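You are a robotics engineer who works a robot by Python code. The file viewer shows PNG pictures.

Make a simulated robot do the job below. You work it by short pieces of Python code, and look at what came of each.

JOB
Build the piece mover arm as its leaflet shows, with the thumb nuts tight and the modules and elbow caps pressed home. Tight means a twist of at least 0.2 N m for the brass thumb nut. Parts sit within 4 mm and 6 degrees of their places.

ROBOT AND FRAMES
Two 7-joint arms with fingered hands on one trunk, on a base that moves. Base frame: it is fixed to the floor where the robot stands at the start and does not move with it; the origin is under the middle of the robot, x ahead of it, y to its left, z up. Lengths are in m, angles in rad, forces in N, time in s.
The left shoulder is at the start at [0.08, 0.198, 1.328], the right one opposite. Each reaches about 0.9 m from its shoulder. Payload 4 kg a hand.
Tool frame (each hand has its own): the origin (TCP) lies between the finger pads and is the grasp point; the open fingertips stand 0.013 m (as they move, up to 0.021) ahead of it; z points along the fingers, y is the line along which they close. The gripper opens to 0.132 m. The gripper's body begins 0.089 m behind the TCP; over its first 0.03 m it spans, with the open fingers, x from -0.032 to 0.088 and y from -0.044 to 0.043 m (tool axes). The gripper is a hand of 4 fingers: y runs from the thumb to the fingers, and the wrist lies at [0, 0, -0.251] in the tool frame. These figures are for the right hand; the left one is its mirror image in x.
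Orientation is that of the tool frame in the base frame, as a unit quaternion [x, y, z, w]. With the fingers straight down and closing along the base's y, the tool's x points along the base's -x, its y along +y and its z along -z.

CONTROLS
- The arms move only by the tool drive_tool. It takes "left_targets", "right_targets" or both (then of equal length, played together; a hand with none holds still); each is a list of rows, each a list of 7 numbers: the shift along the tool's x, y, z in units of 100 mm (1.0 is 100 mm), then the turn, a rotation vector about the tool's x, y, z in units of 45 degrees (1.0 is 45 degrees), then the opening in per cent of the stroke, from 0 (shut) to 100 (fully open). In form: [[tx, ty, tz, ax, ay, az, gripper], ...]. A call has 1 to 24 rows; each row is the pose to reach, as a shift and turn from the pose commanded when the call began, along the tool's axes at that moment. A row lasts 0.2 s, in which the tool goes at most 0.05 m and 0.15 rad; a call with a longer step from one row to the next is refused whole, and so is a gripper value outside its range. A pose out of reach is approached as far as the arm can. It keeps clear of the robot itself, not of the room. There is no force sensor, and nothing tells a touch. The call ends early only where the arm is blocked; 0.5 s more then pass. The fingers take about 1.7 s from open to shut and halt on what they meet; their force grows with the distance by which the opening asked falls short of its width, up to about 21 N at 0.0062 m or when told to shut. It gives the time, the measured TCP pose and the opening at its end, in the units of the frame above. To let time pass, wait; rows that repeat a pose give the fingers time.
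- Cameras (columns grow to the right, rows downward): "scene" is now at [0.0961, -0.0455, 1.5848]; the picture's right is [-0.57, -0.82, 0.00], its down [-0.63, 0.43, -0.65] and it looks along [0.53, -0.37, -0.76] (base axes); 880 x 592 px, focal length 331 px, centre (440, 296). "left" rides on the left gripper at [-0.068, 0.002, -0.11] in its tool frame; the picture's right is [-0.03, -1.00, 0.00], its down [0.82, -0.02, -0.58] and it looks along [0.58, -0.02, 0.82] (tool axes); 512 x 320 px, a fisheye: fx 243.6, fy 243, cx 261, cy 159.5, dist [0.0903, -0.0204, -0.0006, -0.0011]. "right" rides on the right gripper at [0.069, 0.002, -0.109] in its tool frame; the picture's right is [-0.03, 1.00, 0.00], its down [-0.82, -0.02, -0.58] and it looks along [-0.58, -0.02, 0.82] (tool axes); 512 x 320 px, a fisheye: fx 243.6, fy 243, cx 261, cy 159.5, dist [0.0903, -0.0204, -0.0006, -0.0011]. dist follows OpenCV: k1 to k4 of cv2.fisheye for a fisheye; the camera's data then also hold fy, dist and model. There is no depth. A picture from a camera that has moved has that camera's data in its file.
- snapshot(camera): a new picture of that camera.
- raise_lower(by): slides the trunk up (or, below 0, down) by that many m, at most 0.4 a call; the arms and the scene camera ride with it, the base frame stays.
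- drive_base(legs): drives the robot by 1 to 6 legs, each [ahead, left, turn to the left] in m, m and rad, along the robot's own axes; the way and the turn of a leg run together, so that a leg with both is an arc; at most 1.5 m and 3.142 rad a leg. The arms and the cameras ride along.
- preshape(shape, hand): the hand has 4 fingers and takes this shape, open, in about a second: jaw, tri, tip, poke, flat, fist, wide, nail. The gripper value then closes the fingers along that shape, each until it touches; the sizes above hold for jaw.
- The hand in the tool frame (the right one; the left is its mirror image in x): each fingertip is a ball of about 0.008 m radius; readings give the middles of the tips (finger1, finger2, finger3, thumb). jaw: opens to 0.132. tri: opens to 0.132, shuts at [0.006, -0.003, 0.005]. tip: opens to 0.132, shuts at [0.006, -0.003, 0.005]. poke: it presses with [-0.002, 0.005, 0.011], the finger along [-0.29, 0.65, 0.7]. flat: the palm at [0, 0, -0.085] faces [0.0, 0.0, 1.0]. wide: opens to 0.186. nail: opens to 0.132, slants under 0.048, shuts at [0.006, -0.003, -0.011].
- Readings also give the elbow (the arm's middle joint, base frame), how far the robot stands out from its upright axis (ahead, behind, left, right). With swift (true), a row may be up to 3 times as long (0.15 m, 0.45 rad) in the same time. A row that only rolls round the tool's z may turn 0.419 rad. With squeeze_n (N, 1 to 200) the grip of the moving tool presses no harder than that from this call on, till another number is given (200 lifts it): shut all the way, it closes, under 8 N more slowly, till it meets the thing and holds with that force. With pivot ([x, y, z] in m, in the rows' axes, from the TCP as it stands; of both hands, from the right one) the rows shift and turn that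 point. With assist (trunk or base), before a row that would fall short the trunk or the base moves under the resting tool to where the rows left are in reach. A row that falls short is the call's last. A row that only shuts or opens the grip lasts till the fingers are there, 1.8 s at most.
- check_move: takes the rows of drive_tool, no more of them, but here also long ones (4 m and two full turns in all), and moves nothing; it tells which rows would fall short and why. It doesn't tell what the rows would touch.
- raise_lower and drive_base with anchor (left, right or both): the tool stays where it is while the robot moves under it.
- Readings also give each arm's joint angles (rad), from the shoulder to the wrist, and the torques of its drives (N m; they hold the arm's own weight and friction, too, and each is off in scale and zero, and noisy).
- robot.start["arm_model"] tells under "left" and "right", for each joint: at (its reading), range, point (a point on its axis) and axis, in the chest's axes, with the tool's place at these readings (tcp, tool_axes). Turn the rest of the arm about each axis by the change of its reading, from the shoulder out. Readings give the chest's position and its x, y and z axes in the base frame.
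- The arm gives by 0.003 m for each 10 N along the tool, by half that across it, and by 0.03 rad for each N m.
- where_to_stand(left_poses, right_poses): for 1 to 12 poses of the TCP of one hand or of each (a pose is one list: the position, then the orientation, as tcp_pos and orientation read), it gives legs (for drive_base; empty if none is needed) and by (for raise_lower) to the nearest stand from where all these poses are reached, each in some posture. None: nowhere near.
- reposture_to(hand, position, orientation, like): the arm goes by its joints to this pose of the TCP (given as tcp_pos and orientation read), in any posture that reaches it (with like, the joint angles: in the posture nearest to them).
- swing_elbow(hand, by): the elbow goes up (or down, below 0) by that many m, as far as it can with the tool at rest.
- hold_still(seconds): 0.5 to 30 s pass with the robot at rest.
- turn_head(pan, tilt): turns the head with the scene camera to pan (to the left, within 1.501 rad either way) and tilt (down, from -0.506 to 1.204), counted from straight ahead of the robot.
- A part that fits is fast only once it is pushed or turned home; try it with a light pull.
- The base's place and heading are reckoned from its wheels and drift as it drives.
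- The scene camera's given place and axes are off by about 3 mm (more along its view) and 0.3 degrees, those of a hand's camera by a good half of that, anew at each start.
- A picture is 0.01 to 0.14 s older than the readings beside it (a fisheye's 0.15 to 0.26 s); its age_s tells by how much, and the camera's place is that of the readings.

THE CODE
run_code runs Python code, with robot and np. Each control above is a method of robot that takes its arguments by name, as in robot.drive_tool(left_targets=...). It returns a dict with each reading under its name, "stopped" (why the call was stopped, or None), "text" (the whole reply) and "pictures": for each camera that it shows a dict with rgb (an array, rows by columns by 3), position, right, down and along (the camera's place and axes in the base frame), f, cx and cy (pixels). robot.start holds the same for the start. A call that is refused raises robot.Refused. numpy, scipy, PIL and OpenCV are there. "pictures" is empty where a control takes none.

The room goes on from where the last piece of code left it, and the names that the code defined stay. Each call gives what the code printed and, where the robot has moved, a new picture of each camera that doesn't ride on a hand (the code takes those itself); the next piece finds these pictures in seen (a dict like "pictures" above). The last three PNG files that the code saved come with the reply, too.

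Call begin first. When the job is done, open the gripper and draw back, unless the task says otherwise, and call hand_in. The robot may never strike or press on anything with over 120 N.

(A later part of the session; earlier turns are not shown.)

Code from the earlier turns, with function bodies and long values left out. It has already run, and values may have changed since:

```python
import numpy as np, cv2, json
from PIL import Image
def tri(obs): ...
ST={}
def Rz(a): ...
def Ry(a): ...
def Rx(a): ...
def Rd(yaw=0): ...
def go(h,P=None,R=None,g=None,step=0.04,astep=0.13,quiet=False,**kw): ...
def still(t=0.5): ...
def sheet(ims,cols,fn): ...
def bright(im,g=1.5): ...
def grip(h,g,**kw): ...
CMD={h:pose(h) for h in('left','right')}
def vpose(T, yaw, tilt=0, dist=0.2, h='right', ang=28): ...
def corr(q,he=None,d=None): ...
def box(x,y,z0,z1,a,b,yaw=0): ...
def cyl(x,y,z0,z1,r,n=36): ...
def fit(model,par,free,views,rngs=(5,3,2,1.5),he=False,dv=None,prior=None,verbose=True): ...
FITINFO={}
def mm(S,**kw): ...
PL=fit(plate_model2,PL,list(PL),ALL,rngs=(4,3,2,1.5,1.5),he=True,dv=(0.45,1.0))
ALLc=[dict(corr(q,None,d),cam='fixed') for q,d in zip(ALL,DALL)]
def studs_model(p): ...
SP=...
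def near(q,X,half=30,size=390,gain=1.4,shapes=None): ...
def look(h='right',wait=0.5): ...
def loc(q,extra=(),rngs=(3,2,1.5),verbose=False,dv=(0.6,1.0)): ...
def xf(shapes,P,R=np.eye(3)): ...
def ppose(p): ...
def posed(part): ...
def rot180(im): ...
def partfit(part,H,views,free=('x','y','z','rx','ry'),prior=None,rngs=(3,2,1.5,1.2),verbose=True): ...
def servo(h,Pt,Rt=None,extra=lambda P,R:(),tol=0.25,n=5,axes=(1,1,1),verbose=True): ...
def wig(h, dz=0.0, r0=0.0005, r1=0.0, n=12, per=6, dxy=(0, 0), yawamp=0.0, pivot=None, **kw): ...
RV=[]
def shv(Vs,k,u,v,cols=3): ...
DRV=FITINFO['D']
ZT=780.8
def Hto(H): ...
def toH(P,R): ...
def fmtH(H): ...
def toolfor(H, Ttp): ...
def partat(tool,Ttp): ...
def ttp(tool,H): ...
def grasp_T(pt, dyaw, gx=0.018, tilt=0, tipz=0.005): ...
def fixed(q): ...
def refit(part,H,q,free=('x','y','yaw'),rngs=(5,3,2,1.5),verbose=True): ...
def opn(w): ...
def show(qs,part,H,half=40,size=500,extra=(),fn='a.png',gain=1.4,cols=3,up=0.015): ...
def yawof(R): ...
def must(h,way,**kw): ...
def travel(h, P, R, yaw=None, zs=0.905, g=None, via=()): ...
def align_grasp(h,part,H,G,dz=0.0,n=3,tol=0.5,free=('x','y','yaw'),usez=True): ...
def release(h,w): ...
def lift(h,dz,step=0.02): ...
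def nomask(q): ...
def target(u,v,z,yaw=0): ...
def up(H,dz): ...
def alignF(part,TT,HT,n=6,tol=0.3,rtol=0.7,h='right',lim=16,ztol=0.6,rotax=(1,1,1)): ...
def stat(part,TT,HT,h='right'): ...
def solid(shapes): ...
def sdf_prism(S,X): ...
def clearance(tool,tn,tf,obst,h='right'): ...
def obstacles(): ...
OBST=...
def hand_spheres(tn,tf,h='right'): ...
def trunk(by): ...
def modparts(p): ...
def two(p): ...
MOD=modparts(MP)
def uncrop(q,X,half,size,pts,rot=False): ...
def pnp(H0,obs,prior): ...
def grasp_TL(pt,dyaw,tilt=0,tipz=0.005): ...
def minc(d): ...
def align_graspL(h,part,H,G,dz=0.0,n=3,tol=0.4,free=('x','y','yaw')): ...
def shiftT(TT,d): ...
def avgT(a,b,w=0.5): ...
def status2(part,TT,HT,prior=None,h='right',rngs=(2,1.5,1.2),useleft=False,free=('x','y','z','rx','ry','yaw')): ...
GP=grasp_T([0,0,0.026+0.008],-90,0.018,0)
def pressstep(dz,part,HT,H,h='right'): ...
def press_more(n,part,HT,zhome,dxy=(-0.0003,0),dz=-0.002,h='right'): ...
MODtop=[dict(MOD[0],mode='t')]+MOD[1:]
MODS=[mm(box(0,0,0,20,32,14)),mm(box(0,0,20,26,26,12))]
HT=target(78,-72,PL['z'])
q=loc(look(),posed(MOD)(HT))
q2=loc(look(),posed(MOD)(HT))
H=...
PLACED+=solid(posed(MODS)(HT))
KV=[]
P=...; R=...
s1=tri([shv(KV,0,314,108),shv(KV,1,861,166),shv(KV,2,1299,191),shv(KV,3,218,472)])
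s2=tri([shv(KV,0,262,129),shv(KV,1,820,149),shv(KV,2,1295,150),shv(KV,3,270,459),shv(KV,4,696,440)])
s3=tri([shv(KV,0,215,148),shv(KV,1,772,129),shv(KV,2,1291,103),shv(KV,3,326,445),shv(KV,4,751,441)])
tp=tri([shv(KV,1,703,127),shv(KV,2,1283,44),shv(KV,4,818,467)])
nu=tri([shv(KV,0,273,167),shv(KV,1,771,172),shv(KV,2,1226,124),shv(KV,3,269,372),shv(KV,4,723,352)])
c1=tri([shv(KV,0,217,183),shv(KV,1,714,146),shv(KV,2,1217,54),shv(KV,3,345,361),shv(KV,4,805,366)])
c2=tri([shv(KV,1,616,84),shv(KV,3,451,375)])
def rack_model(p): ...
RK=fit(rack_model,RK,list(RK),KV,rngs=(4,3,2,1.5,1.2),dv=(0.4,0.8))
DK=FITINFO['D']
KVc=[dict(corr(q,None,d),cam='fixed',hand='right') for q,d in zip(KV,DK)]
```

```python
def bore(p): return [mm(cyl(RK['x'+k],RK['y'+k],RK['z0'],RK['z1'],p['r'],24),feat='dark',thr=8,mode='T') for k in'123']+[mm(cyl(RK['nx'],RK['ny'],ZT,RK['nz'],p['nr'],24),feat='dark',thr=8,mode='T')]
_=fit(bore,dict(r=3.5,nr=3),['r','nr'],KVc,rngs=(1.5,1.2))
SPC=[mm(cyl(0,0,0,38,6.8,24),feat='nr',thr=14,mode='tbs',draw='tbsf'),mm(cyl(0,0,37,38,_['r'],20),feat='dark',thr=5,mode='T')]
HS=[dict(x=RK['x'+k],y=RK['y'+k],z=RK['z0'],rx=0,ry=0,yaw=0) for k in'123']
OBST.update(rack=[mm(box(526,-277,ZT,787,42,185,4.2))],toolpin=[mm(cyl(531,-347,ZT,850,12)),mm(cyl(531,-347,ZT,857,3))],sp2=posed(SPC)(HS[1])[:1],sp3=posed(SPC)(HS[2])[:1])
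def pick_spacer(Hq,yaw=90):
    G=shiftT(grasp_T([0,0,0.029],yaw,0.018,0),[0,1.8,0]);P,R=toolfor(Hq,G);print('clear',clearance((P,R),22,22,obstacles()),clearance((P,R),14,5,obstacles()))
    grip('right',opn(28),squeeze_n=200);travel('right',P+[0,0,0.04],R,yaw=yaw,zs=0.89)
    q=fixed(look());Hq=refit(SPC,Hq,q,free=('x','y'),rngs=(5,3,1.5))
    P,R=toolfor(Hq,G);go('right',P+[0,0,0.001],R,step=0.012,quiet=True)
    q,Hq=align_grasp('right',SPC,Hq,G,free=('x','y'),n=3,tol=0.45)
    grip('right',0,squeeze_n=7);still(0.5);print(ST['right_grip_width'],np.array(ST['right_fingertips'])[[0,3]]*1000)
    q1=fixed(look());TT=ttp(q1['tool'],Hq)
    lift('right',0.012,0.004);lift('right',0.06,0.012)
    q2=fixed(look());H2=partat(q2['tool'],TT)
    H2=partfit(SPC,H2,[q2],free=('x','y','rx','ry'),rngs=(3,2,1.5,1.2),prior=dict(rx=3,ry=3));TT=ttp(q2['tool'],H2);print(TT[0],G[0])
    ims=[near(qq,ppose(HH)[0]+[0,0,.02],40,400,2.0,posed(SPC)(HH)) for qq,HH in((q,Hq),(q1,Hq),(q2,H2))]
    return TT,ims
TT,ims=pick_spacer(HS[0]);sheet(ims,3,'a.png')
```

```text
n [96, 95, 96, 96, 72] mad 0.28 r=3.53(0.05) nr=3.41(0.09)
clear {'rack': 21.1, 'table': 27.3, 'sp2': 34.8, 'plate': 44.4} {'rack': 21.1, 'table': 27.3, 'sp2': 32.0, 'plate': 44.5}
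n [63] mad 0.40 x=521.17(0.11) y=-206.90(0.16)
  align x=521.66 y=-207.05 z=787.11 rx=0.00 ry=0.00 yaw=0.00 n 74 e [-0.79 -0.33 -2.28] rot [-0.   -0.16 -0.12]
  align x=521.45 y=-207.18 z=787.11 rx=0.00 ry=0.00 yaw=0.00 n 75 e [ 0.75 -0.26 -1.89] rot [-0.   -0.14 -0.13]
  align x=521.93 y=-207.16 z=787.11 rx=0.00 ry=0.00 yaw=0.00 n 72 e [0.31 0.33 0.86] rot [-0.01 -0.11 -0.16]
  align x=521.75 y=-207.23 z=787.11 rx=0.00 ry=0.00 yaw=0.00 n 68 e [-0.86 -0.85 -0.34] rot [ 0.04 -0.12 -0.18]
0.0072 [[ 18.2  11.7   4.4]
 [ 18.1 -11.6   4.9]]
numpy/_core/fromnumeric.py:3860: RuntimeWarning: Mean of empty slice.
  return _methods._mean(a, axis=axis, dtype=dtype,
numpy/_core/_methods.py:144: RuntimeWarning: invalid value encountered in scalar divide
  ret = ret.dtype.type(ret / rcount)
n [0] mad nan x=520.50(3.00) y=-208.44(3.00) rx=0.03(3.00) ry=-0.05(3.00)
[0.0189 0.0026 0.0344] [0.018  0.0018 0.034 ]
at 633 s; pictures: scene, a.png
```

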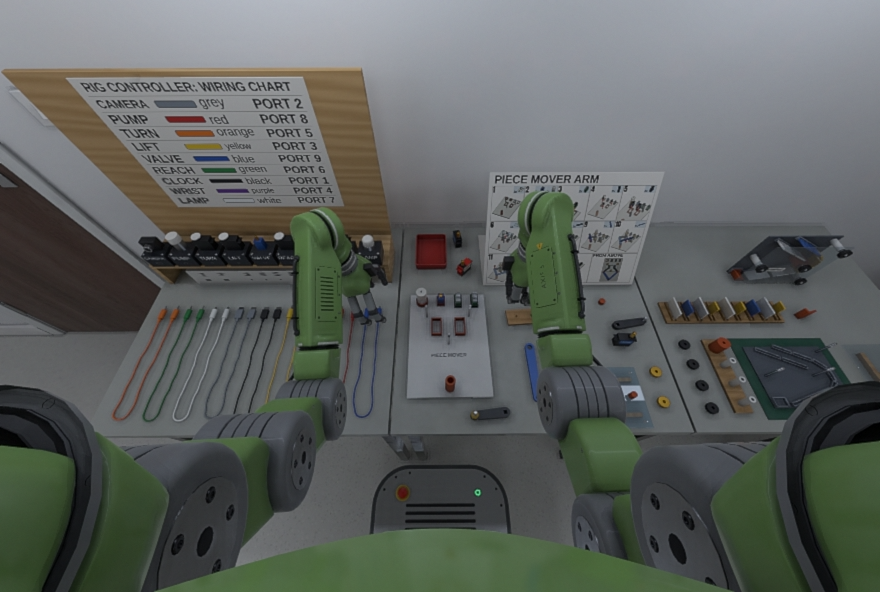

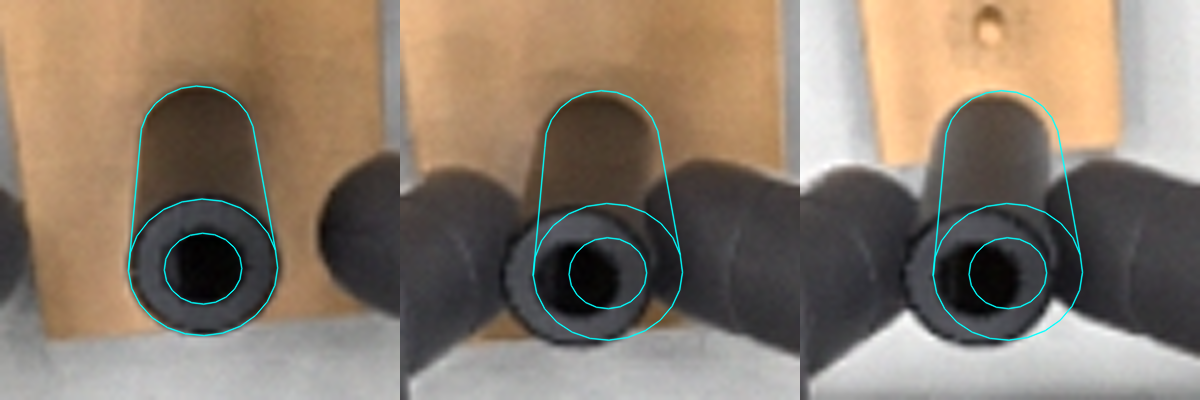

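```python
grip('left',100)
LEFTVIEW=([0.49,0.16,0.87],Rd(98)@Ry(15));must('left',[(*LEFTVIEW,None)])
TT=(TT[0]+[-0.0003,-0.0005,0],Rx(-3.6)@TT[1])
print('top in tool',TT[0]+TT[1]@[0,0,0.038])
STUD={'L':(34,55),'R':(34,-55),'F':(-44,0)}
def sp_target(k,tyaw,TT,z=None):
    HT=target(*STUD[k],PL['z'] if z is None else z);R=Rd(tyaw)@TT[1];HT['yaw']=toH(np.zeros(3),R)['yaw'];return HT
HT=sp_target('L',180,TT)
P,R=toolfor(up(HT,52.5+10),TT);print(P,yawof(R),clearance(toolfor(HT,TT),20,20,obstacles()))
travel('right',P+[0,0,0.005],R,yaw=yawof(R)%360,zs=0.895)
vs,H,TT2=status2(SPC,TT,HT,useleft=True,free=('x','y','z','rx','ry'),rngs=(3,2,1.5,1.2),prior=dict(z=0.5))
sheet([rot180(near(v,ppose(H)[0]+[0,0,.005],hf,700,1.7,posed(SPC)(H)+studs_model(SP)[:1])) for v,hf in zip(vs,(48,48))],2,'a.png')
```

```text
top in tool [ 0.0186 -0.0002 -0.0036]
[0.5041 0.0289 0.8864] -179.99763720129093 {'ssockL': 6.6, 'studL': 8.7, 'plate': 20.2, 'pump': 23.5}
x=1.16 y=0.42 z=69.90 rx=0.27 ry=-0.42 yaw=-0.02 inhand [19.03  2.09 33.74] lag [0.78 0.28 1.82] tq [12.72, 12.12, 6.41] [51, 37]
at 640 s; pictures: scene, a.png
```

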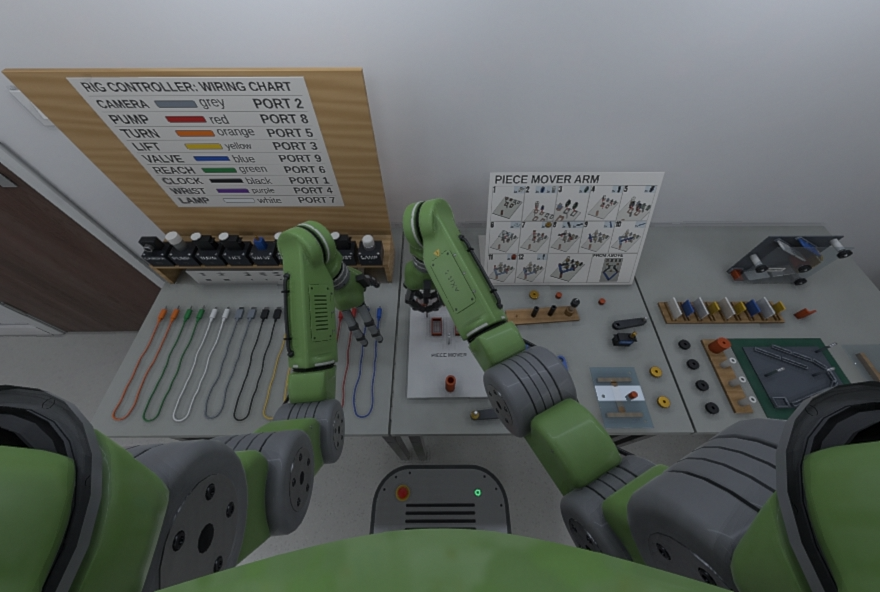

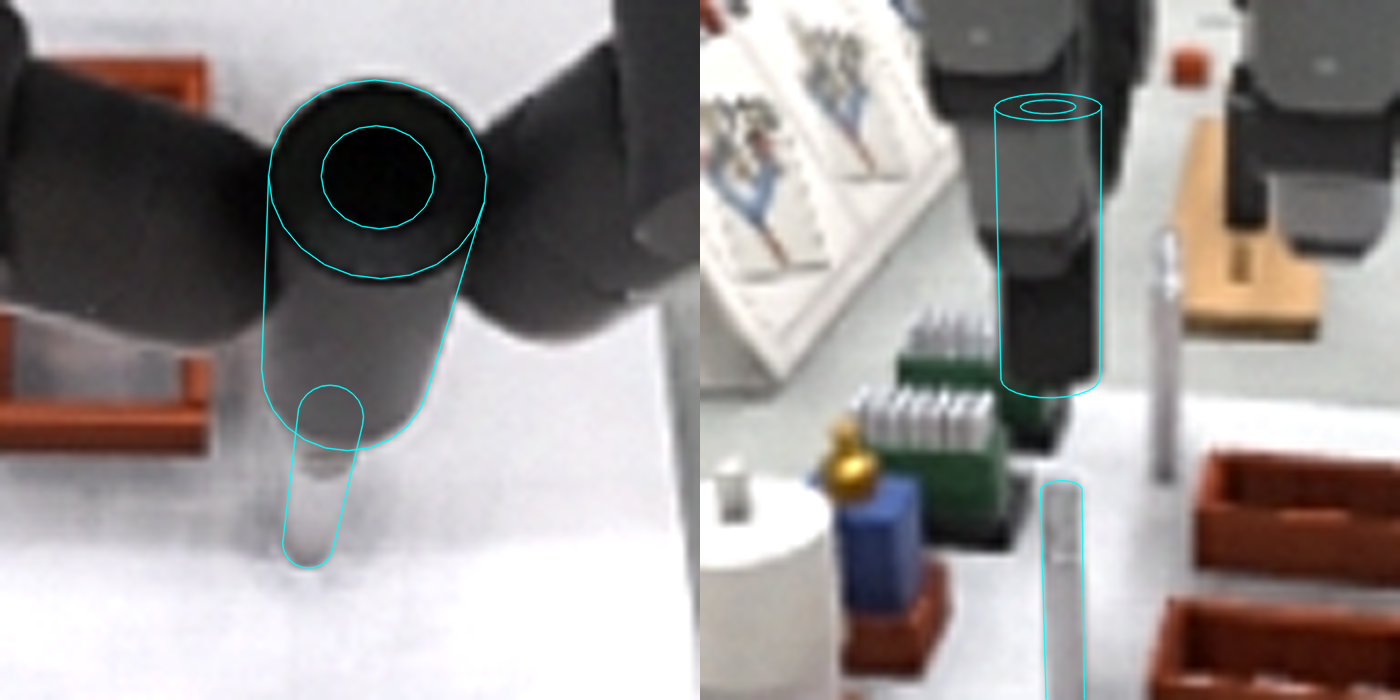

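```python
TT=TT2
def onto(part,TT,HT,top,first=0.0055,r=0.0004,tol=0.3):
    q,H=alignF(part,TT,up(HT,top+6),n=1,lim=25,rotax=(1,1,0))
    q,H=alignF(part,TT,up(HT,top+2),tol=tol,rotax=(1,1,0),n=4,ztol=1.0)
    print('free tq',ST['right_joint torques'][1:4],'lag',np.round((q['tool'][0]-CMD['right'][0])*1000,2))
    wig('right',-first,r,r,n=18);return stat(part,TT,HT)
q,H=onto(SPC,TT,HT,52.5)
ql=loc(look('left',0),posed(SPC)(H))
sheet([rot180(near(v,ppose(H)[0]+[0,0,.005],hf,500,1.7,posed(SPC)(H)+studs_model(SP)[:1])) for v,hf in zip((q,ql),(48,40))],2,'a.png')
```

```text
e [ -1.21  -0.35 -11.29] rot [-0.26  0.37  0.  ] n 254 mad 0.12
  e [ 0.9  -0.35 -1.29] rot [-0.07  0.76  0.  ] n 251 mad 0.13
  e [ 0.9  -0.35 -5.29] rot [-0.07  0.77  0.  ] n 251 mad 0.13
  e [-0.3  -0.01  0.21] rot [-0.02 -0.07  0.  ] n 254 mad 0.14
free tq [12.76, 12.19, 6.17] lag [0.31 0.47 1.9 ]
rel x=1.43 y=-0.11 z=49.12 rx=0.07 ry=0.08 yaw=-0.06 tool-cmd [1.45 0.34 2.23] tq [13.2, 12.05, 6.32] w 0.0045
at 650 s; pictures: scene, a.png
```

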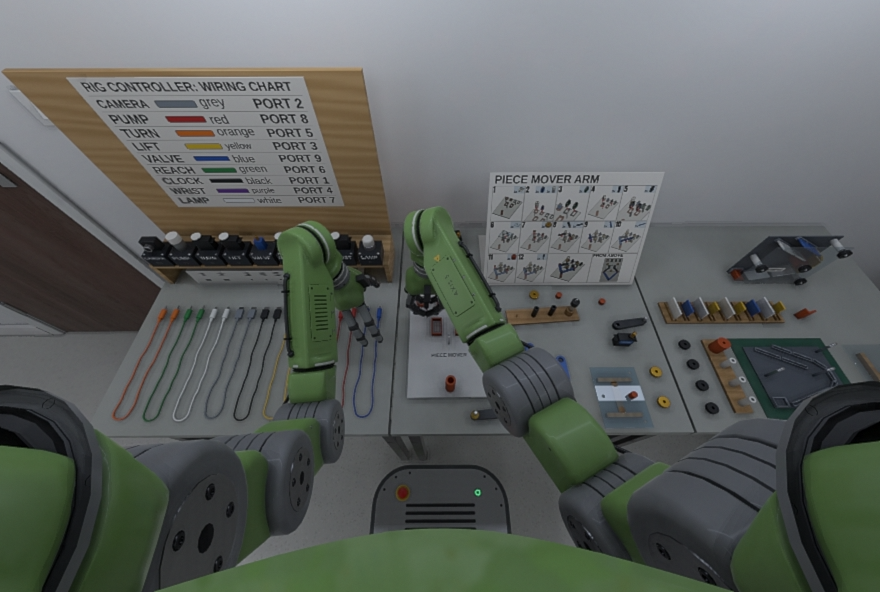

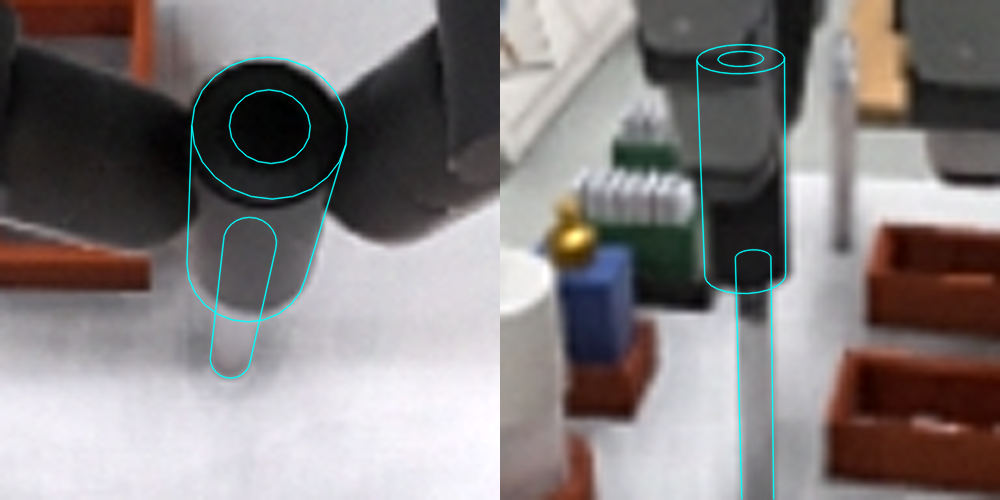

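```python
def slide_down(part,TT,HT,H,zend,step=12,h='right',maxlag=4.5,g=0.8):
    while H['z']-HT['z']>zend+0.8:
        dz=min(step,H['z']-HT['z']-zend)
        wig(h,-dz*1e-3,0.0002,0.0002,n=max(4,int(dz/1.5)),per=4,dxy=((HT['x']-H['x'])*g*1e-3,(HT['y']-H['y'])*g*1e-3))
        q,H=stat(part,TT,HT,h)
        if (q['tool'][0][2]-CMD[h][0][2])*1000>maxlag: print('BLOCKED');return q,H,False
    return q,H,True
q,H,ok=slide_down(SPC,TT,HT,H,1.0)
if ok:
    release('right',26);lift('right',0.05,0.012)
    q=loc(look(),posed(SPC)(HT));ql=loc(look('left',0),posed(SPC)(HT))
    H=partfit(SPC[:1],HT,[nomask(q),ql],free=('x','y','z'),prior=dict(z=3));print(fmtH(HT))
    PLACED+=solid(posed(SPC)(HT)[:1]);OBST['spL']=posed(SPC)(HT)[:1]
show([q,ql],SPC,H,half=40,size=450,up=0.025)
```

```text
rel x=-0.95 y=0.41 z=36.15 rx=0.04 ry=0.04 yaw=-0.07 tool-cmd [0.19 0.78 1.25] tq [12.76, 12.13, 6.62] w 0.0045
rel x=-0.09 y=0.16 z=25.06 rx=0.06 ry=0.07 yaw=-0.03 tool-cmd [0.31 0.84 2.17] tq [12.77, 12.23, 6.73] w 0.0045
rel x=0.50 y=-0.09 z=13.24 rx=0.08 ry=0.05 yaw=-0.06 tool-cmd [0.82 0.71 2.34] tq [13.29, 11.89, 6.34] w 0.0045
rel x=-0.33 y=0.41 z=0.34 rx=0.01 ry=0.06 yaw=-0.07 tool-cmd [0.4  1.18 1.45] tq [12.99, 12.05, 6.35] w 0.0045
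n [32, 60] mad 0.23 x=522.67(0.13) y=29.28(0.14) z=789.01(0.35)
x=522.72 y=28.85 z=789.45 rx=0.00 ry=0.00 yaw=89.83
at 664 s; pictures: scene, a.png
```

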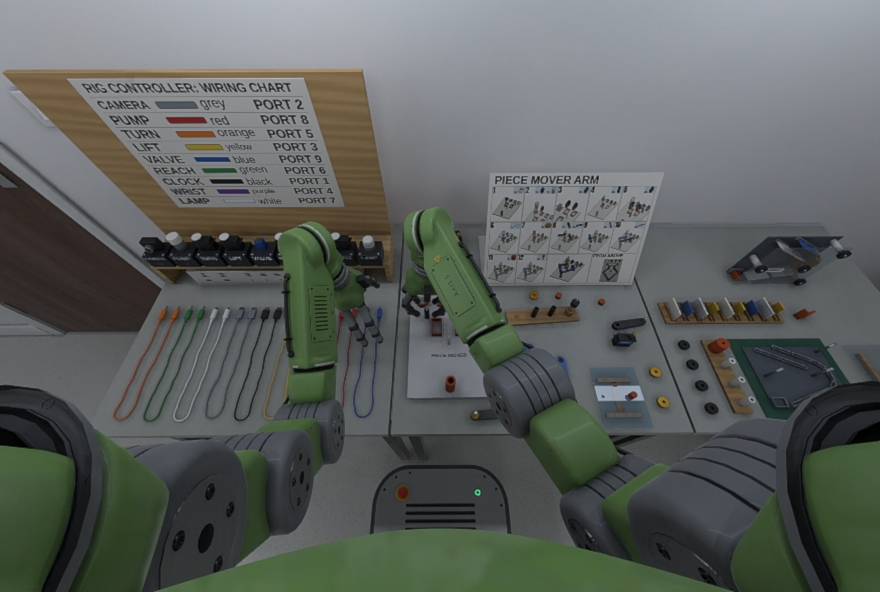

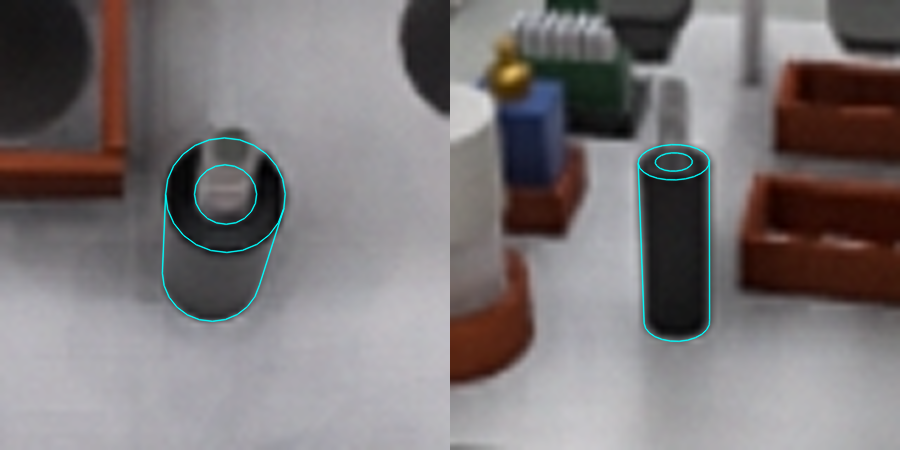

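```python
def pick_spacer(Hq,yaw=90):
    G=shiftT(grasp_T([0,0,0.030],yaw,0.018,0),[0,0.2,0]);P,R=toolfor(Hq,G);print('clear',clearance((P,R),22,22,obstacles()),clearance((P,R),14,5,obstacles()))
    grip('right',opn(28),squeeze_n=200);travel('right',P+[0,0,0.04],R,yaw=yaw,zs=0.89)
    q=fixed(look());Hq=refit(SPC,Hq,q,free=('x','y'),rngs=(5,3,1.5))
    P,R=toolfor(Hq,G);go('right',P+[0,0,-0.001],R,step=0.012,quiet=True)
    q,Hq=align_grasp('right',SPC,Hq,G,free=('x','y'),n=4,tol=0.5)
    grip('right',0,squeeze_n=7);still(0.5);print(ST['right_grip_width'],np.array(ST['right_fingertips'])[[0,3]]*1000)
    q1=fixed(look());TT=ttp(q1['tool'],Hq)
    lift('right',0.016,0.004);lift('right',0.056,0.012)
    q2=fixed(look());H2=partat(q2['tool'],TT)
    H2=partfit(SPC,H2,[nomask(q2)],free=('x','y','rx','ry'),rngs=(3,2,1.5,1.2),prior=dict(rx=3,ry=3));TT=ttp(q2['tool'],H2);print(TT[0],G[0])
    return TT,[near(q2,ppose(H2)[0]+[0,0,.02],40,400,2.0,posed(SPC)(H2))]
def hover_spacer(k,TT):
    HT=sp_target(k,180,TT)
    P,R=toolfor(up(HT,52.5+10),TT);print(P,yawof(R),clearance(toolfor(HT,TT),20,20,{a:b for a,b in obstacles().items() if a!='stud'+k}))
    travel('right',P+[0,0,0.005],R,yaw=yawof(R)%360,zs=0.897)
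    vs,H,TT2=status2(SPC,TT,HT,useleft=True,free=('x','y','z','rx','ry'),rngs=(3,2,1.5,1.2),prior=dict(z=0.5))
    return HT,TT2,[rot180(near(v,ppose(H)[0]+[0,0,.015],40,400,1.7,posed(SPC)(H))) for v in vs]
del OBST['sp2'];OBST['peg1']=[mm(cyl(HS[0]['x'],HS[0]['y'],ZT,805,3))]
TT,ims=pick_spacer(HS[1])
HT,TT,ims2=hover_spacer('R',TT);sheet(ims+ims2,3,'a.png')
```

```text
clear {'peg1': 13.4, 'rack': 22.1, 'table': 28.3, 'sp3': 34.1} {'peg1': 5.6, 'rack': 22.1, 'table': 28.3, 'sp3': 31.6}
n [62] mad 0.39 x=524.56(0.11) y=-252.10(0.15)
  align x=524.73 y=-252.44 z=787.11 rx=0.00 ry=0.00 yaw=0.00 n 77 e [ 0.49  0.37 -0.81] rot [ 0.02 -0.12  0.03]
  align x=524.78 y=-251.34 z=787.11 rx=0.00 ry=0.00 yaw=0.00 n 77 e [-0.82 -0.02 -0.47] rot [ 0.01 -0.08  0.07]
  align x=524.99 y=-252.50 z=787.11 rx=0.00 ry=0.00 yaw=0.00 n 75 e [ 0.09 -0.02 -0.97] rot [-0.03 -0.13  0.05]
  align x=524.57 y=-252.21 z=787.11 rx=0.00 ry=0.00 yaw=0.00 n 76 e [ 0.18 -0.1   0.58] rot [ 0.01 -0.14  0.03]
0.0056 [[ 18.5  14.6   4.7]
 [ 18.5 -11.5   4.7]]
n [43] mad 0.25 x=523.41(0.15) y=-250.97(0.21) rx=-0.10(0.42) ry=-0.52(0.44)
[0.0177 0.0016 0.0344] [0.018  0.0002 0.035 ]
[ 0.5058 -0.0791  0.8864] -179.9995003078176 {'ssockR': 7.6, 'mod1': 21.0, 'plate': 21.2, 'mod2': 21.4}
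x=-0.43 y=0.59 z=68.88 rx=0.03 ry=0.03 yaw=-0.12 inhand [17.83  1.84 34.34] lag [-0.47  0.79  1.36] tq [11.2, 12.16, 6.48] [42, 33]
at 689 s; pictures: scene, a.png
```

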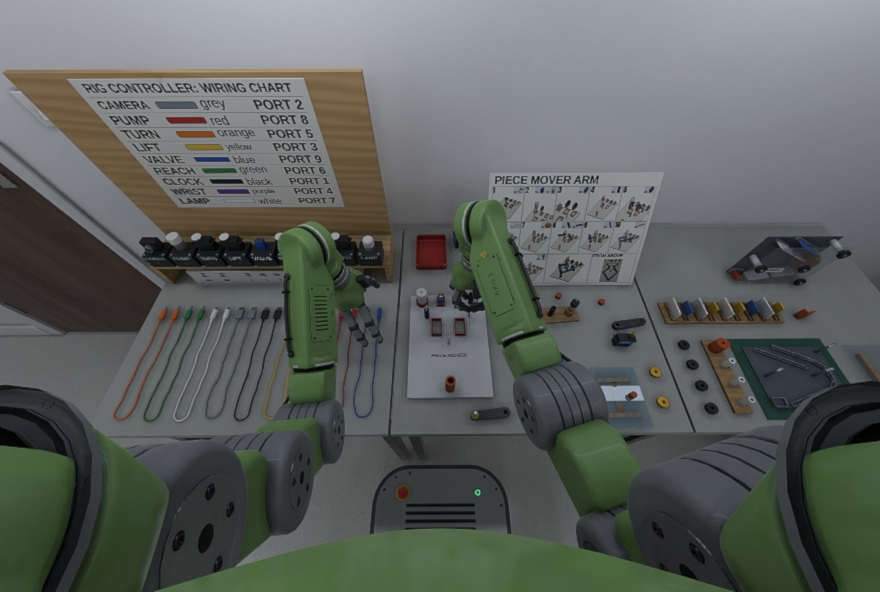

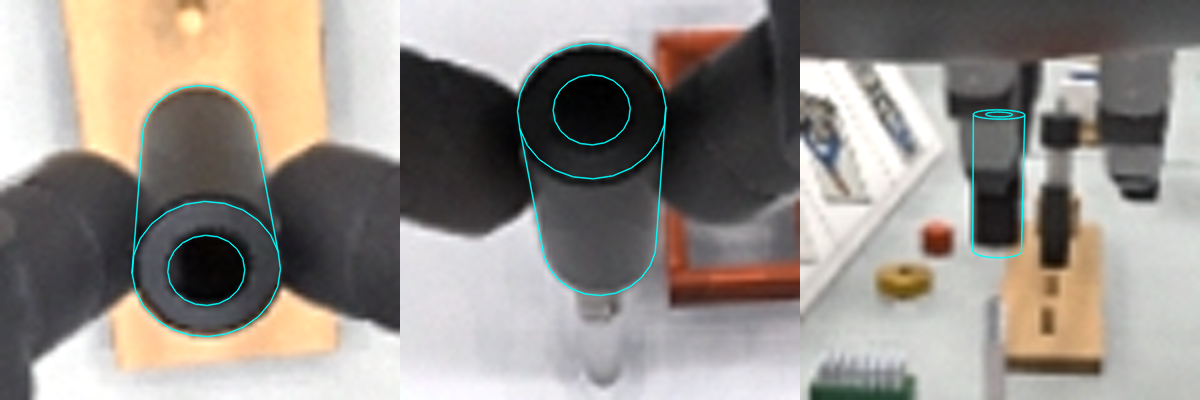

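```python
def finish_spacer(k,TT,HT):
    HB=dict(HT,x=HT['x']-0.3)
    q,H=onto(SPC,TT,HB,52.5,first=0.007)
    if (q['tool'][0][2]-CMD['right'][0][2])>0.0033 or H['z']-HT['z']>49.5: print('maybe blocked');return False,[q],H
    q,H,ok=slide_down(SPC,TT,HT,H,1.0,g=0.6)
    if not ok: return False,[q],H
    release('right',26);lift('right',0.05,0.012)
    q=loc(look(),posed(SPC)(HT));ql=loc(look('left',0),posed(SPC)(HT))
    H=partfit(SPC[:1],HT,[nomask(q),ql],free=('x','y','z'),prior=dict(z=3));print(fmtH(HT))
    PLACED.extend(solid(posed(SPC)(HT)[:1]));OBST['sp'+k]=posed(SPC)(HT)[:1]
    return True,[q,ql],H
ok,vs,H=finish_spacer('R',TT,HT)
ims=[rot180(near(v,ppose(H)[0]+[0,0,.02],40,380,1.7,posed(SPC)(H))) for v in vs]
if ok:
    del OBST['sp3'];OBST['peg2']=[mm(cyl(HS[1]['x'],HS[1]['y'],ZT,805,3))]
    TT,_=pick_spacer(HS[2])
    HT,TT,ims2=hover_spacer('F',TT);ims+=ims2
sheet(ims,4,'a.png')
```

```text
e [  0.09  -0.76 -10.15] rot [-0.09 -0.04  0.  ] n 342 mad 0.18
  e [-1.09  0.37 -1.53] rot [-0.14 -0.07  0.  ] n 330 mad 0.15
  e [-1.09  0.34 -5.55] rot [-0.14 -0.07  0.  ] n 345 mad 0.16
  e [-0.06 -0.05 -1.  ] rot [-0.06 -0.02  0.  ] n 350 mad 0.17
  e [0.51 0.38 0.25] rot [-0.05 -0.02  0.  ] n 336 mad 0.17
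  e [-0.29 -0.28  0.79] rot [-0.12 -0.04  0.  ] n 334 mad 0.18
free tq [10.59, 12.3, 6.57] lag [0.33 0.5  1.63]
rel x=0.43 y=0.42 z=47.35 rx=0.06 ry=0.04 yaw=-0.13 tool-cmd [0.48 0.67 2.28] tq [11.08, 11.94, 6.38] w 0.0053
rel x=-0.43 y=-0.36 z=35.78 rx=0.13 ry=0.07 yaw=-0.13 tool-cmd [0.01 0.1  2.72] tq [10.49, 12.26, 6.2] w 0.0054
rel x=0.20 y=0.41 z=23.96 rx=0.10 ry=0.07 yaw=-0.11 tool-cmd [0.39 0.67 2.89] tq [11.1, 12.34, 6.32] w 0.005
rel x=0.05 y=0.02 z=11.59 rx=0.06 ry=0.02 yaw=-0.10 tool-cmd [0.32 0.55 2.51] tq [11.33, 11.91, 6.75] w 0.005
rel x=-0.03 y=-0.12 z=1.57 rx=0.05 ry=-0.00 yaw=-0.10 tool-cmd [0.26 0.43 3.07] tq [11.13, 11.98, 6.13] w 0.0053
n [33, 54] mad 0.26 x=523.85(0.17) y=-81.22(0.13) z=789.09(0.35)
x=523.50 y=-81.14 z=789.45 rx=0.00 ry=0.00 yaw=90.03
clear {'peg2': 13.4, 'rack': 22.1, 'table': 28.3, 'toolpin': 33.3} {'peg2': 5.6, 'rack': 22.1, 'table': 28.3, 'toolpin': 31.0}
n [63] mad 0.43 x=527.80(0.12) y=-297.06(0.17)
  align x=527.14 y=-296.69 z=787.11 rx=0.00 ry=0.00 yaw=0.00 n 75 e [ 0.17 -0.89 -1.58] rot [-0.07 -0.17 -0.  ]
  align x=527.60 y=-297.71 z=787.11 rx=0.00 ry=0.00 yaw=0.00 n 75 e [-0.67 -0.2   0.2 ] rot [-0.05 -0.15 -0.05]
  align x=527.66 y=-297.22 z=787.11 rx=0.00 ry=0.00 yaw=0.00 n 77 e [-0.6   0.5   0.55] rot [-0.1  -0.12 -0.01]
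  align x=526.72 y=-296.84 z=787.11 rx=0.00 ry=0.00 yaw=0.00 n 76 e [-0.45  0.19 -0.93] rot [-0.08 -0.17 -0.01]
  align x=527.04 y=-296.66 z=787.11 rx=0.00 ry=0.00 yaw=0.00 n 73 e [ 0.61 -0.19 -0.2 ] rot [-0.1  -0.15 -0.01]
0.0076 [[ 18.   11.8   5. ]
 [ 18.8 -11.7   5.4]]
n [46] mad 0.29 x=526.50(0.16) y=-296.06(0.21) rx=-0.87(0.42) ry=-0.09(0.41)
[0.0181 0.0005 0.0352] [0.018  0.0002 0.035 ]
[ 0.4276 -0.0261  0.8875] -179.99669782144665 {'ssockL': 18.0, 'ssockR': 18.3, 'plate': 22.1, 'table': 30.8}
x=0.92 y=2.71 z=70.72 rx=2.34 ry=-0.71 yaw=0.02 inhand [18.68 -0.18 35.12] lag [0.16 1.95 3.05] tq [8.43, 12.26, 6.5] [49, 39]
at 745 s; pictures: scene, a.png
```

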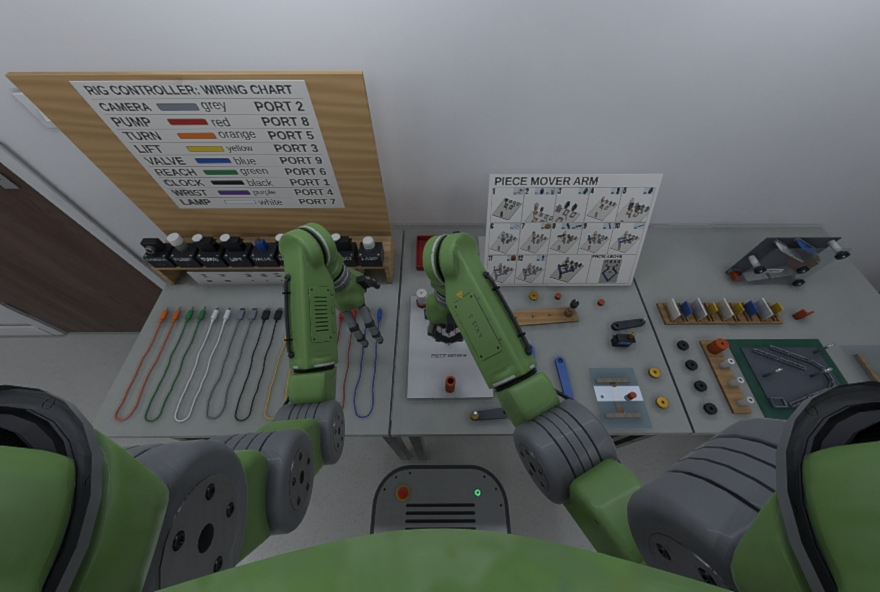

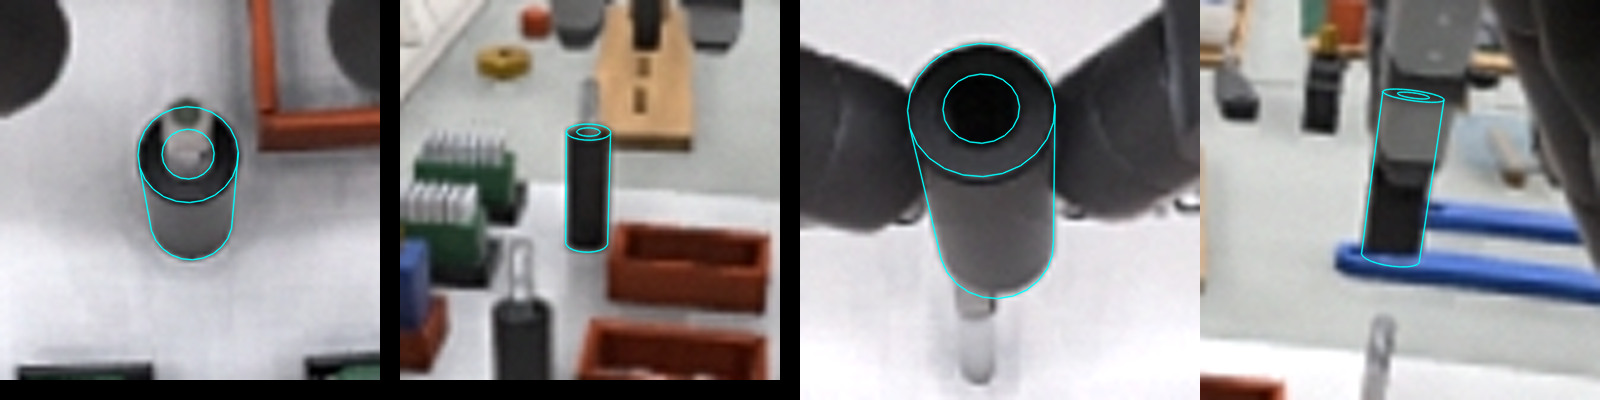

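```python
q,H=alignF(SPC,TT,up(HT,52.5+8),n=1,lim=25,rotax=(1,1,0))
vs,H,TT2=status2(SPC,TT,HT,useleft=True,free=('x','y','z','rx','ry'),rngs=(2,1.5,1.2),prior=dict(z=0.5));TT=avgT(TT,TT2,0.6)
im0=rot180(near(vs[0],ppose(H)[0]+[0,0,.015],40,380,1.3,posed(SPC)(H)))
def finish_spacer(k,TT,HT):
    HB=dict(HT,x=HT['x']-0.3)
    q,H=onto(SPC,TT,HB,52.5,first=0.007,r=0.0005)
    if H['z']-HT['z']>49.5: print('maybe blocked');return False,[q],H
    q,H,ok=slide_down(SPC,TT,HT,H,1.0,g=0.6,maxlag=5.2)
    if not ok: return False,[q],H
    release('right',26);lift('right',0.05,0.012)
    q=loc(look(),posed(SPC)(HT));ql=loc(look('left',0),posed(SPC)(HT))
    H=partfit(SPC[:1],HT,[nomask(q),ql],free=('x','y','z'),prior=dict(z=3));print(fmtH(HT))
    PLACED.extend(solid(posed(SPC)(HT)[:1]));OBST['sp'+k]=posed(SPC)(HT)[:1]
    return True,[q,ql],H
ok,vs,H=finish_spacer('F',TT,HT)
sheet([im0]+[rot180(near(v,ppose(H)[0]+[0,0,.02],40,380,1.7,posed(SPC)(H))) for v in vs],3,'a.png')
```

```text
e [ -0.86  -2.74 -10.2 ] rot [-2.34  0.71 -0.  ] n 150 mad 0.17
  e [0.55 0.79 0.05] rot [-0.18 -0.03 -0.  ] n 153 mad 0.18
x=-0.72 y=-0.95 z=61.05 rx=-0.46 ry=0.78 yaw=0.03 inhand [18.48  0.01 34.53] lag [-0.63  1.07  2.5 ] tq [8.69, 11.89, 6.4] [46, 44]
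  e [ 0.34  0.89 -2.32] rot [ 0.2  -0.48 -0.  ] n 155 mad 0.14
  e [-0.51  0.46  0.46] rot [ 0.24 -0.54 -0.  ] n 157 mad 0.15
  e [-0.51  0.43 -3.53] rot [ 0.24 -0.54 -0.  ] n 163 mad 0.15
  e [ 0.01  0.83 -0.23] rot [ 0.26 -0.52 -0.  ] n 157 mad 0.15
  e [ 0.1  -0.69  0.5 ] rot [ 0.23 -0.51  0.  ] n 162 mad 0.22
  e [-0.38 -0.24 -0.55] rot [ 0.19 -0.54 -0.  ] n 162 mad 0.14
  e [-0.33 -0.35 -0.11] rot [ 0.2  -0.55 -0.  ] n 154 mad 0.14
free tq [8.29, 11.83, 6.54] lag [0.41 1.45 2.08]
rel x=-0.03 y=-0.68 z=48.09 rx=-0.26 ry=0.51 yaw=0.02 tool-cmd [0.01 0.46 2.55] tq [8.37, 11.96, 6.11] w 0.0071
rel x=-0.31 y=0.01 z=35.87 rx=-0.22 ry=0.55 yaw=0.02 tool-cmd [-0.14  0.71  2.35] tq [8.9, 11.83, 6.66] w 0.007
rel x=-0.01 y=0.03 z=23.13 rx=-0.25 ry=0.51 yaw=0.00 tool-cmd [-0.04  0.76  1.59] tq [9.1, 12.16, 6.66] w 0.0068
rel x=-0.16 y=0.23 z=10.92 rx=-0.23 ry=0.52 yaw=-0.01 tool-cmd [-0.19  0.97  1.38] tq [8.99, 11.85, 6.51] w 0.0073
rel x=-0.51 y=-0.28 z=1.23 rx=-0.21 ry=0.53 yaw=0.02 tool-cmd [-0.63  0.58  1.61] tq [8.95, 11.79, 6.57] w 0.0077
n [37, 56] mad 0.21 x=445.38(0.15) y=-27.00(0.12) z=789.25(0.38)
x=445.11 y=-26.70 z=789.45 rx=0.00 ry=0.00 yaw=89.91
at 780 s; pictures: scene, a.png
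```

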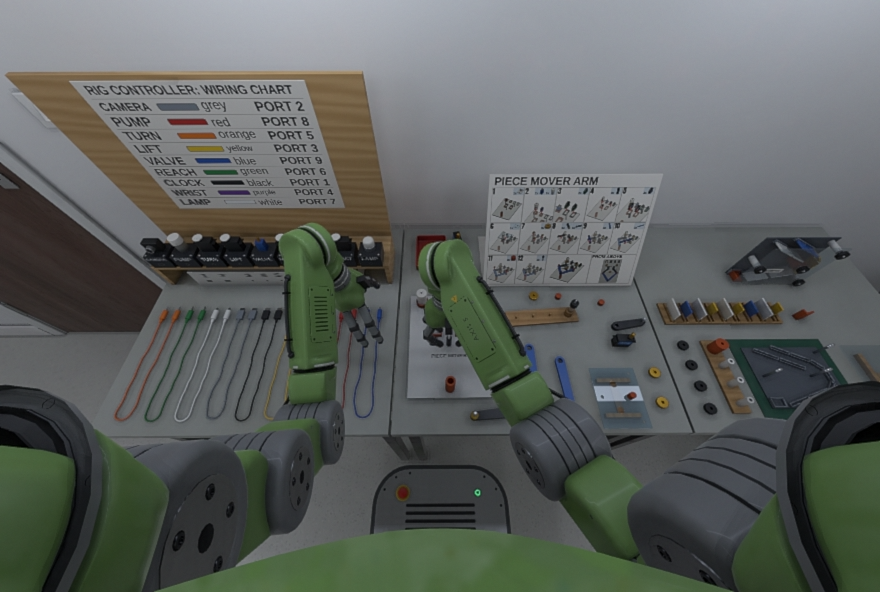

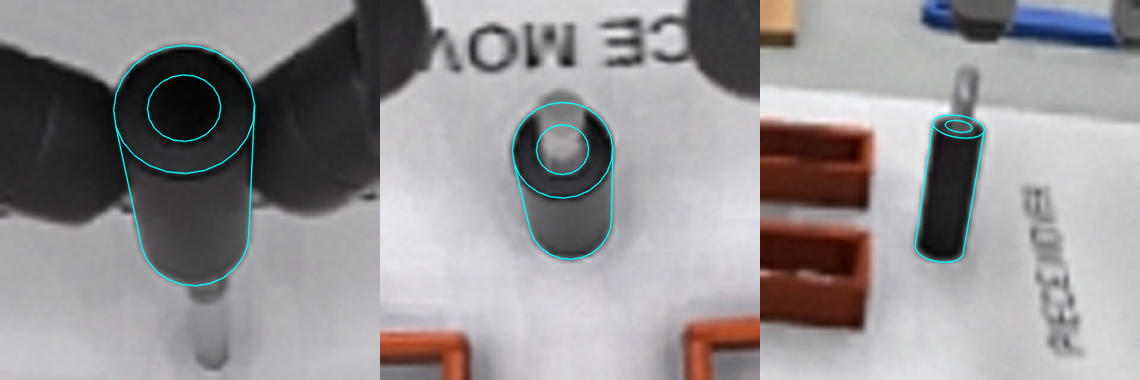

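```python
RVc=[dict(corr(q,None,d),cam='fixed',hand='right') for q,d in zip(RV,DRV)]
def servoparts(p):
    return [mm(box(0,0,0,p['h'],p['a'],p['b']),feat='nr',thr=20,mode='tbs',draw='tbsf'),
            mm(box(0,0,p['e0'],p['e1'],p['ea'],p['eb']),feat='nr',thr=20,mode='tbs',draw='tbsf'),
            mm(box(p['so'],0,p['s0'],p['s1'],p['sq'],p['sq'],p['sy']),feat='yellow+',thr=12,mode='ts',draw='tbsf'),
            mm(cyl(p['so'],0,p['h'],p['s0'],p['br'],20),draw='tbsf')]
def servo_model(p): return xf(servoparts(p),np.array([p['x'],p['y'],ZT])*1e-3,Rz(p['yaw']))
SVP=dict(x=448,y=-464,yaw=88,h=38,a=40,b=20,e0=27,e1=30,ea=54,eb=19,so=-10,s0=42,s1=54,sq=7,sy=45,br=6.5)
SVP=fit(servo_model,SVP,['x','y','yaw'],RVc,rngs=(5,3,2))
SVP=fit(servo_model,SVP,[k for k in SVP if k not in('s0','br')],RVc,rngs=(3,2,1.5,1.2),prior=dict(e0=2,e1=2,eb=1))
S2P=fit(servo_model,dict(SVP,x=786,y=-58,yaw=7),['x','y','yaw'],[ALLc[12+k] for k in(3,4,5,13)],rngs=(5,3,2,1.5))
sheet([near(q,[0.448,-0.468,0.805],half=42,size=390,gain=1.9,shapes=servo_model(SVP)) for q in RVc[1:]]+[near(ALLc[12+k],[0.785,-0.058,0.805],half=34,size=390,gain=2.2,shapes=servo_model(S2P)) for k in(3,4,5,13)],4,'a.png')
```

```text
n [106, 160, 185, 155, 141] mad 0.83 x=448.21(0.05) y=-463.48(0.06) yaw=86.31(0.22)
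n [100, 150, 165, 143, 128] mad 0.25 x=448.25(0.04) y=-463.58(0.05) yaw=86.74(0.20) h=35.93(0.23) a=39.17(0.18) b=19.56(0.12) e0=27.85(0.39) e1=29.51(0.40) ea=53.45(0.19) eb=20.14(0.24) so=-10.12(0.11) s1=55.60(0.36) sq=7.45(0.18) sy=45.77(2.62)
n [83, 112, 184, 121] mad 0.33 x=785.78(0.12) y=-59.48(0.06) yaw=11.49(0.23)
at 780 s; pictures: a.png
```

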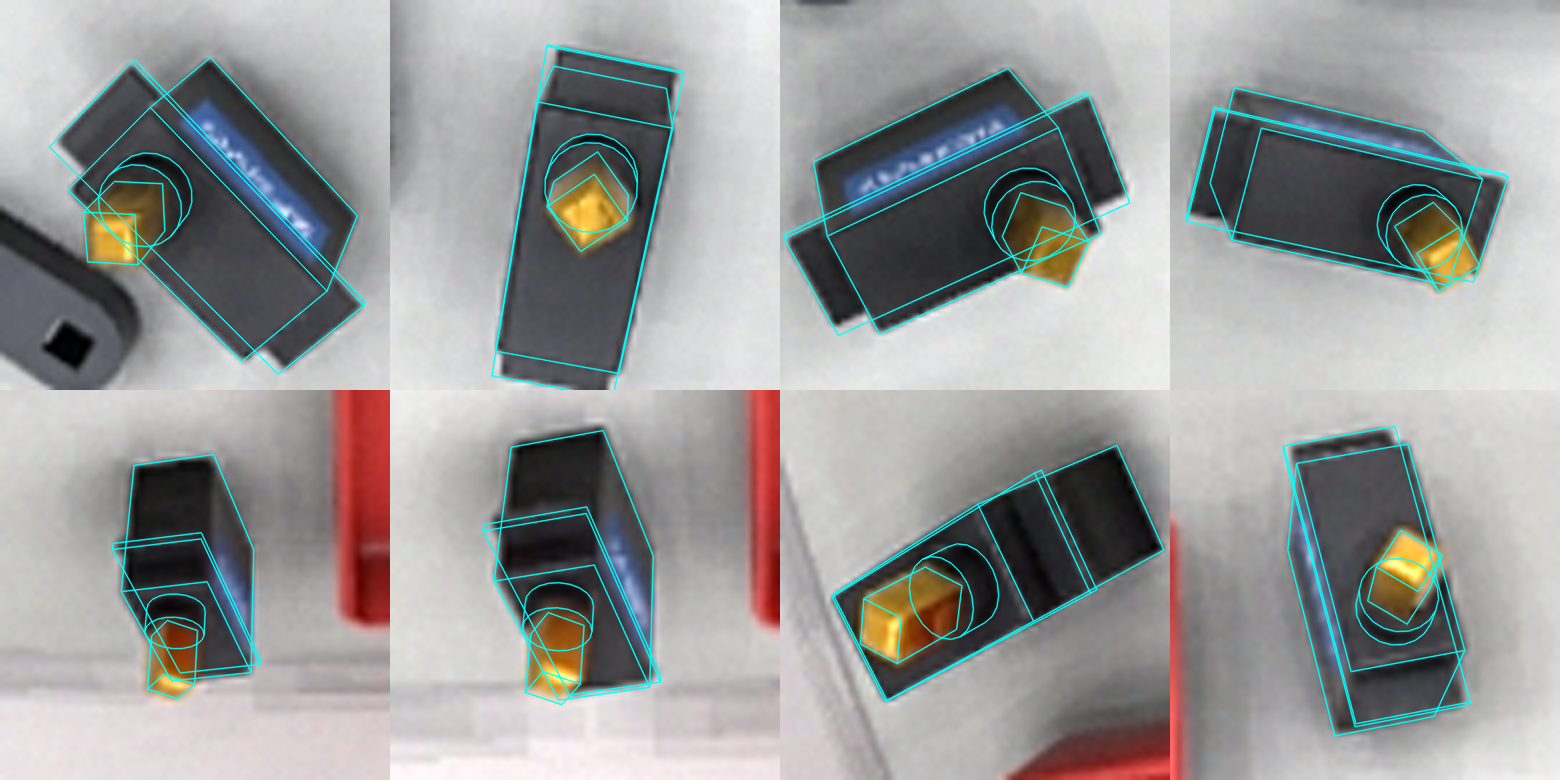

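```python
SVP.update(a=39.5,b=19.6,eb=19.4,e0=27.3,sy=45);SERVO=servoparts(SVP)
OBST['servo2']=servo_model(dict(SVP,x=S2P['x'],y=S2P['y'],yaw=S2P['yaw']))
O=obstacles();O['other']=None
for nm,v in(('R',-30),('L',30)):
    HTs=target(0,v,PL['z']);O['other']=posed(SERVO)(target(0,-v,PL['z']))
    for dyaw,gx,tilt,ox,hz in[(0,0,0,0,28),(180,0,0,0,28),(180,0,0,-1,29),(0,.018,-30,0,27),(0,.018,-40,0,27),(0,.018,-40,3,27),(180,.018,-20,0,27),(180,.018,-30,0,27)]:
        G=grasp_T([ox*1e-3,0,hz*1e-3],dyaw,gx,tilt);tl=toolfor(HTs,G)
        print(nm,dyaw,gx,tilt,ox,clearance(tl,17,17 if gx==0 else 5,O),clearance(tl,21,21,O))
HS2=dict(x=S2P['x'],y=S2P['y'],z=ZT,rx=0,ry=0,yaw=S2P['yaw'])
O=obstacles()
for tilt in(-30,-40,-50):
    G=grasp_T([0,0,0.027],0,0.018,tilt);tl=toolfor(HS2,G);print(tilt,clearance(tl,24,24,{k:v for k,v in O.items() if k!='servo2'}),clearance(tl,17,5,{k:v for k,v in O.items() if k!='servo2'}),'self',clearance(tl,40,5,{'s':O['servo2']}),'wrist',tl[0]+tl[1]@[0,0,-0.251])
```

```text
R 0 0 0 0 {'spR': 0.4, 'studR': 4.2, 'ssockR': 6.8, 'other': 7.6} {'spR': 0.8, 'studR': 4.6, 'other': 5.5, 'ssockR': 8.3}
R 180 0 0 0 {'spR': 0.4, 'studR': 4.2, 'ssockR': 6.8, 'other': 7.6} {'spR': 0.8, 'studR': 4.6, 'other': 5.5, 'ssockR': 8.3}
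R 180 0 0 -1 {'spR': 1.4, 'studR': 5.2, 'ssockR': 7.8, 'other': 8.5} {'spR': 1.8, 'studR': 5.6, 'other': 6.2, 'ssockR': 9.2}
R 0 0.018 -30 0 {'studR': -1.5, 'spR': 5.3, 'ssockR': 5.9, 'other': 6.0} {'studR': -7.0, 'spR': -1.0, 'other': 3.5, 'ssockR': 7.4}
R 0 0.018 -40 0 {'studR': 4.0, 'ssockR': 5.9, 'other': 7.0, 'studF': 9.9} {'studR': -3.4, 'other': 3.9, 'spR': 4.2, 'ssockR': 7.4}
R 0 0.018 -40 3 {'studR': 1.7, 'ssockR': 5.9, 'other': 6.9, 'spR': 9.5} {'studR': -6.1, 'other': 3.9, 'spR': 4.1, 'ssockR': 7.4}
R 180 0.018 -20 0 {'studF': 4.1, 'ssockR': 5.9, 'spF': 6.8, 'spR': 13.7} {'spF': -1.4, 'studF': 1.0, 'ssockR': 7.4, 'other': 11.8}
R 180 0.018 -30 0 {'ssockR': 5.9, 'studF': 9.3, 'studR': 10.6, 'spR': 10.7} {'spF': 3.3, 'studF': 4.2, 'ssockR': 7.4, 'other': 10.6}
L 0 0 0 0 {'spL': 0.4, 'studL': 4.2, 'ssockL': 6.8, 'other': 9.3} {'spL': 0.7, 'studL': 4.6, 'other': 5.8, 'ssockL': 8.3}
L 180 0 0 0 {'spL': 0.6, 'studL': 3.8, 'ssockL': 6.8, 'other': 7.6} {'spL': 0.5, 'studL': 4.2, 'other': 5.5, 'ssockL': 8.3}
L 180 0 0 -1 {'spL': 1.7, 'studL': 4.8, 'ssockL': 7.8, 'other': 8.5} {'spL': 1.5, 'studL': 5.2, 'other': 6.2, 'ssockL': 9.2}
L 0 0.018 -30 0 {'studL': -1.4, 'spL': 5.3, 'ssockL': 5.9, 'other': 7.3} {'studL': -6.9, 'spL': -1.0, 'other': 5.4, 'ssockL': 7.4}
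L 0 0.018 -40 0 {'studL': 4.0, 'ssockL': 5.9, 'studF': 9.9, 'spL': 10.2} {'studL': -3.4, 'spL': 4.2, 'ssockL': 7.4, 'other': 8.5}
L 0 0.018 -40 3 {'studL': 1.8, 'ssockL': 5.9, 'other': 8.1, 'spL': 9.5} {'studL': -6.1, 'spL': 4.1, 'other': 6.4, 'ssockL': 7.4}
L 180 0.018 -20 0 {'studF': 4.1, 'ssockL': 5.9, 'spF': 6.8, 'other': 8.5} {'spF': -1.4, 'studF': 1.0, 'other': 5.2, 'ssockL': 7.4}
L 180 0.018 -30 0 {'ssockL': 5.9, 'other': 7.9, 'studL': 8.8, 'spL': 9.1} {'spF': 3.3, 'studF': 4.2, 'other': 4.8, 'ssockL': 7.4}
-30 {'tray': -0.8, 'leaflet': 5.1, 'table': 19.0, 'burnt': 21.6} {'tray': 2.8, 'leaflet': 5.1, 'table': 19.0, 'burnt': 21.6} self {'s': 6.6} wrist [ 0.6756 -0.0819  1.0385]
-40 {'tray': -1.3, 'burnt': 2.3, 'leaflet': 3.1, 'table': 19.0} {'tray': 1.9, 'burnt': 2.3, 'leaflet': 3.1, 'table': 19.0} self {'s': 8.2} wrist [ 0.638  -0.0895  1.0155]
-50 {'burnt': -11.3, 'tray': -2.2, 'leaflet': 0.2, 'table': 19.0} {'burnt': -11.3, 'leaflet': 0.2, 'tray': 0.8, 'table': 19.0} self {'s': 11.0} wrist [ 0.6049 -0.0962  0.9861]
at 780 s; pictures: none, as the robot has not moved
```

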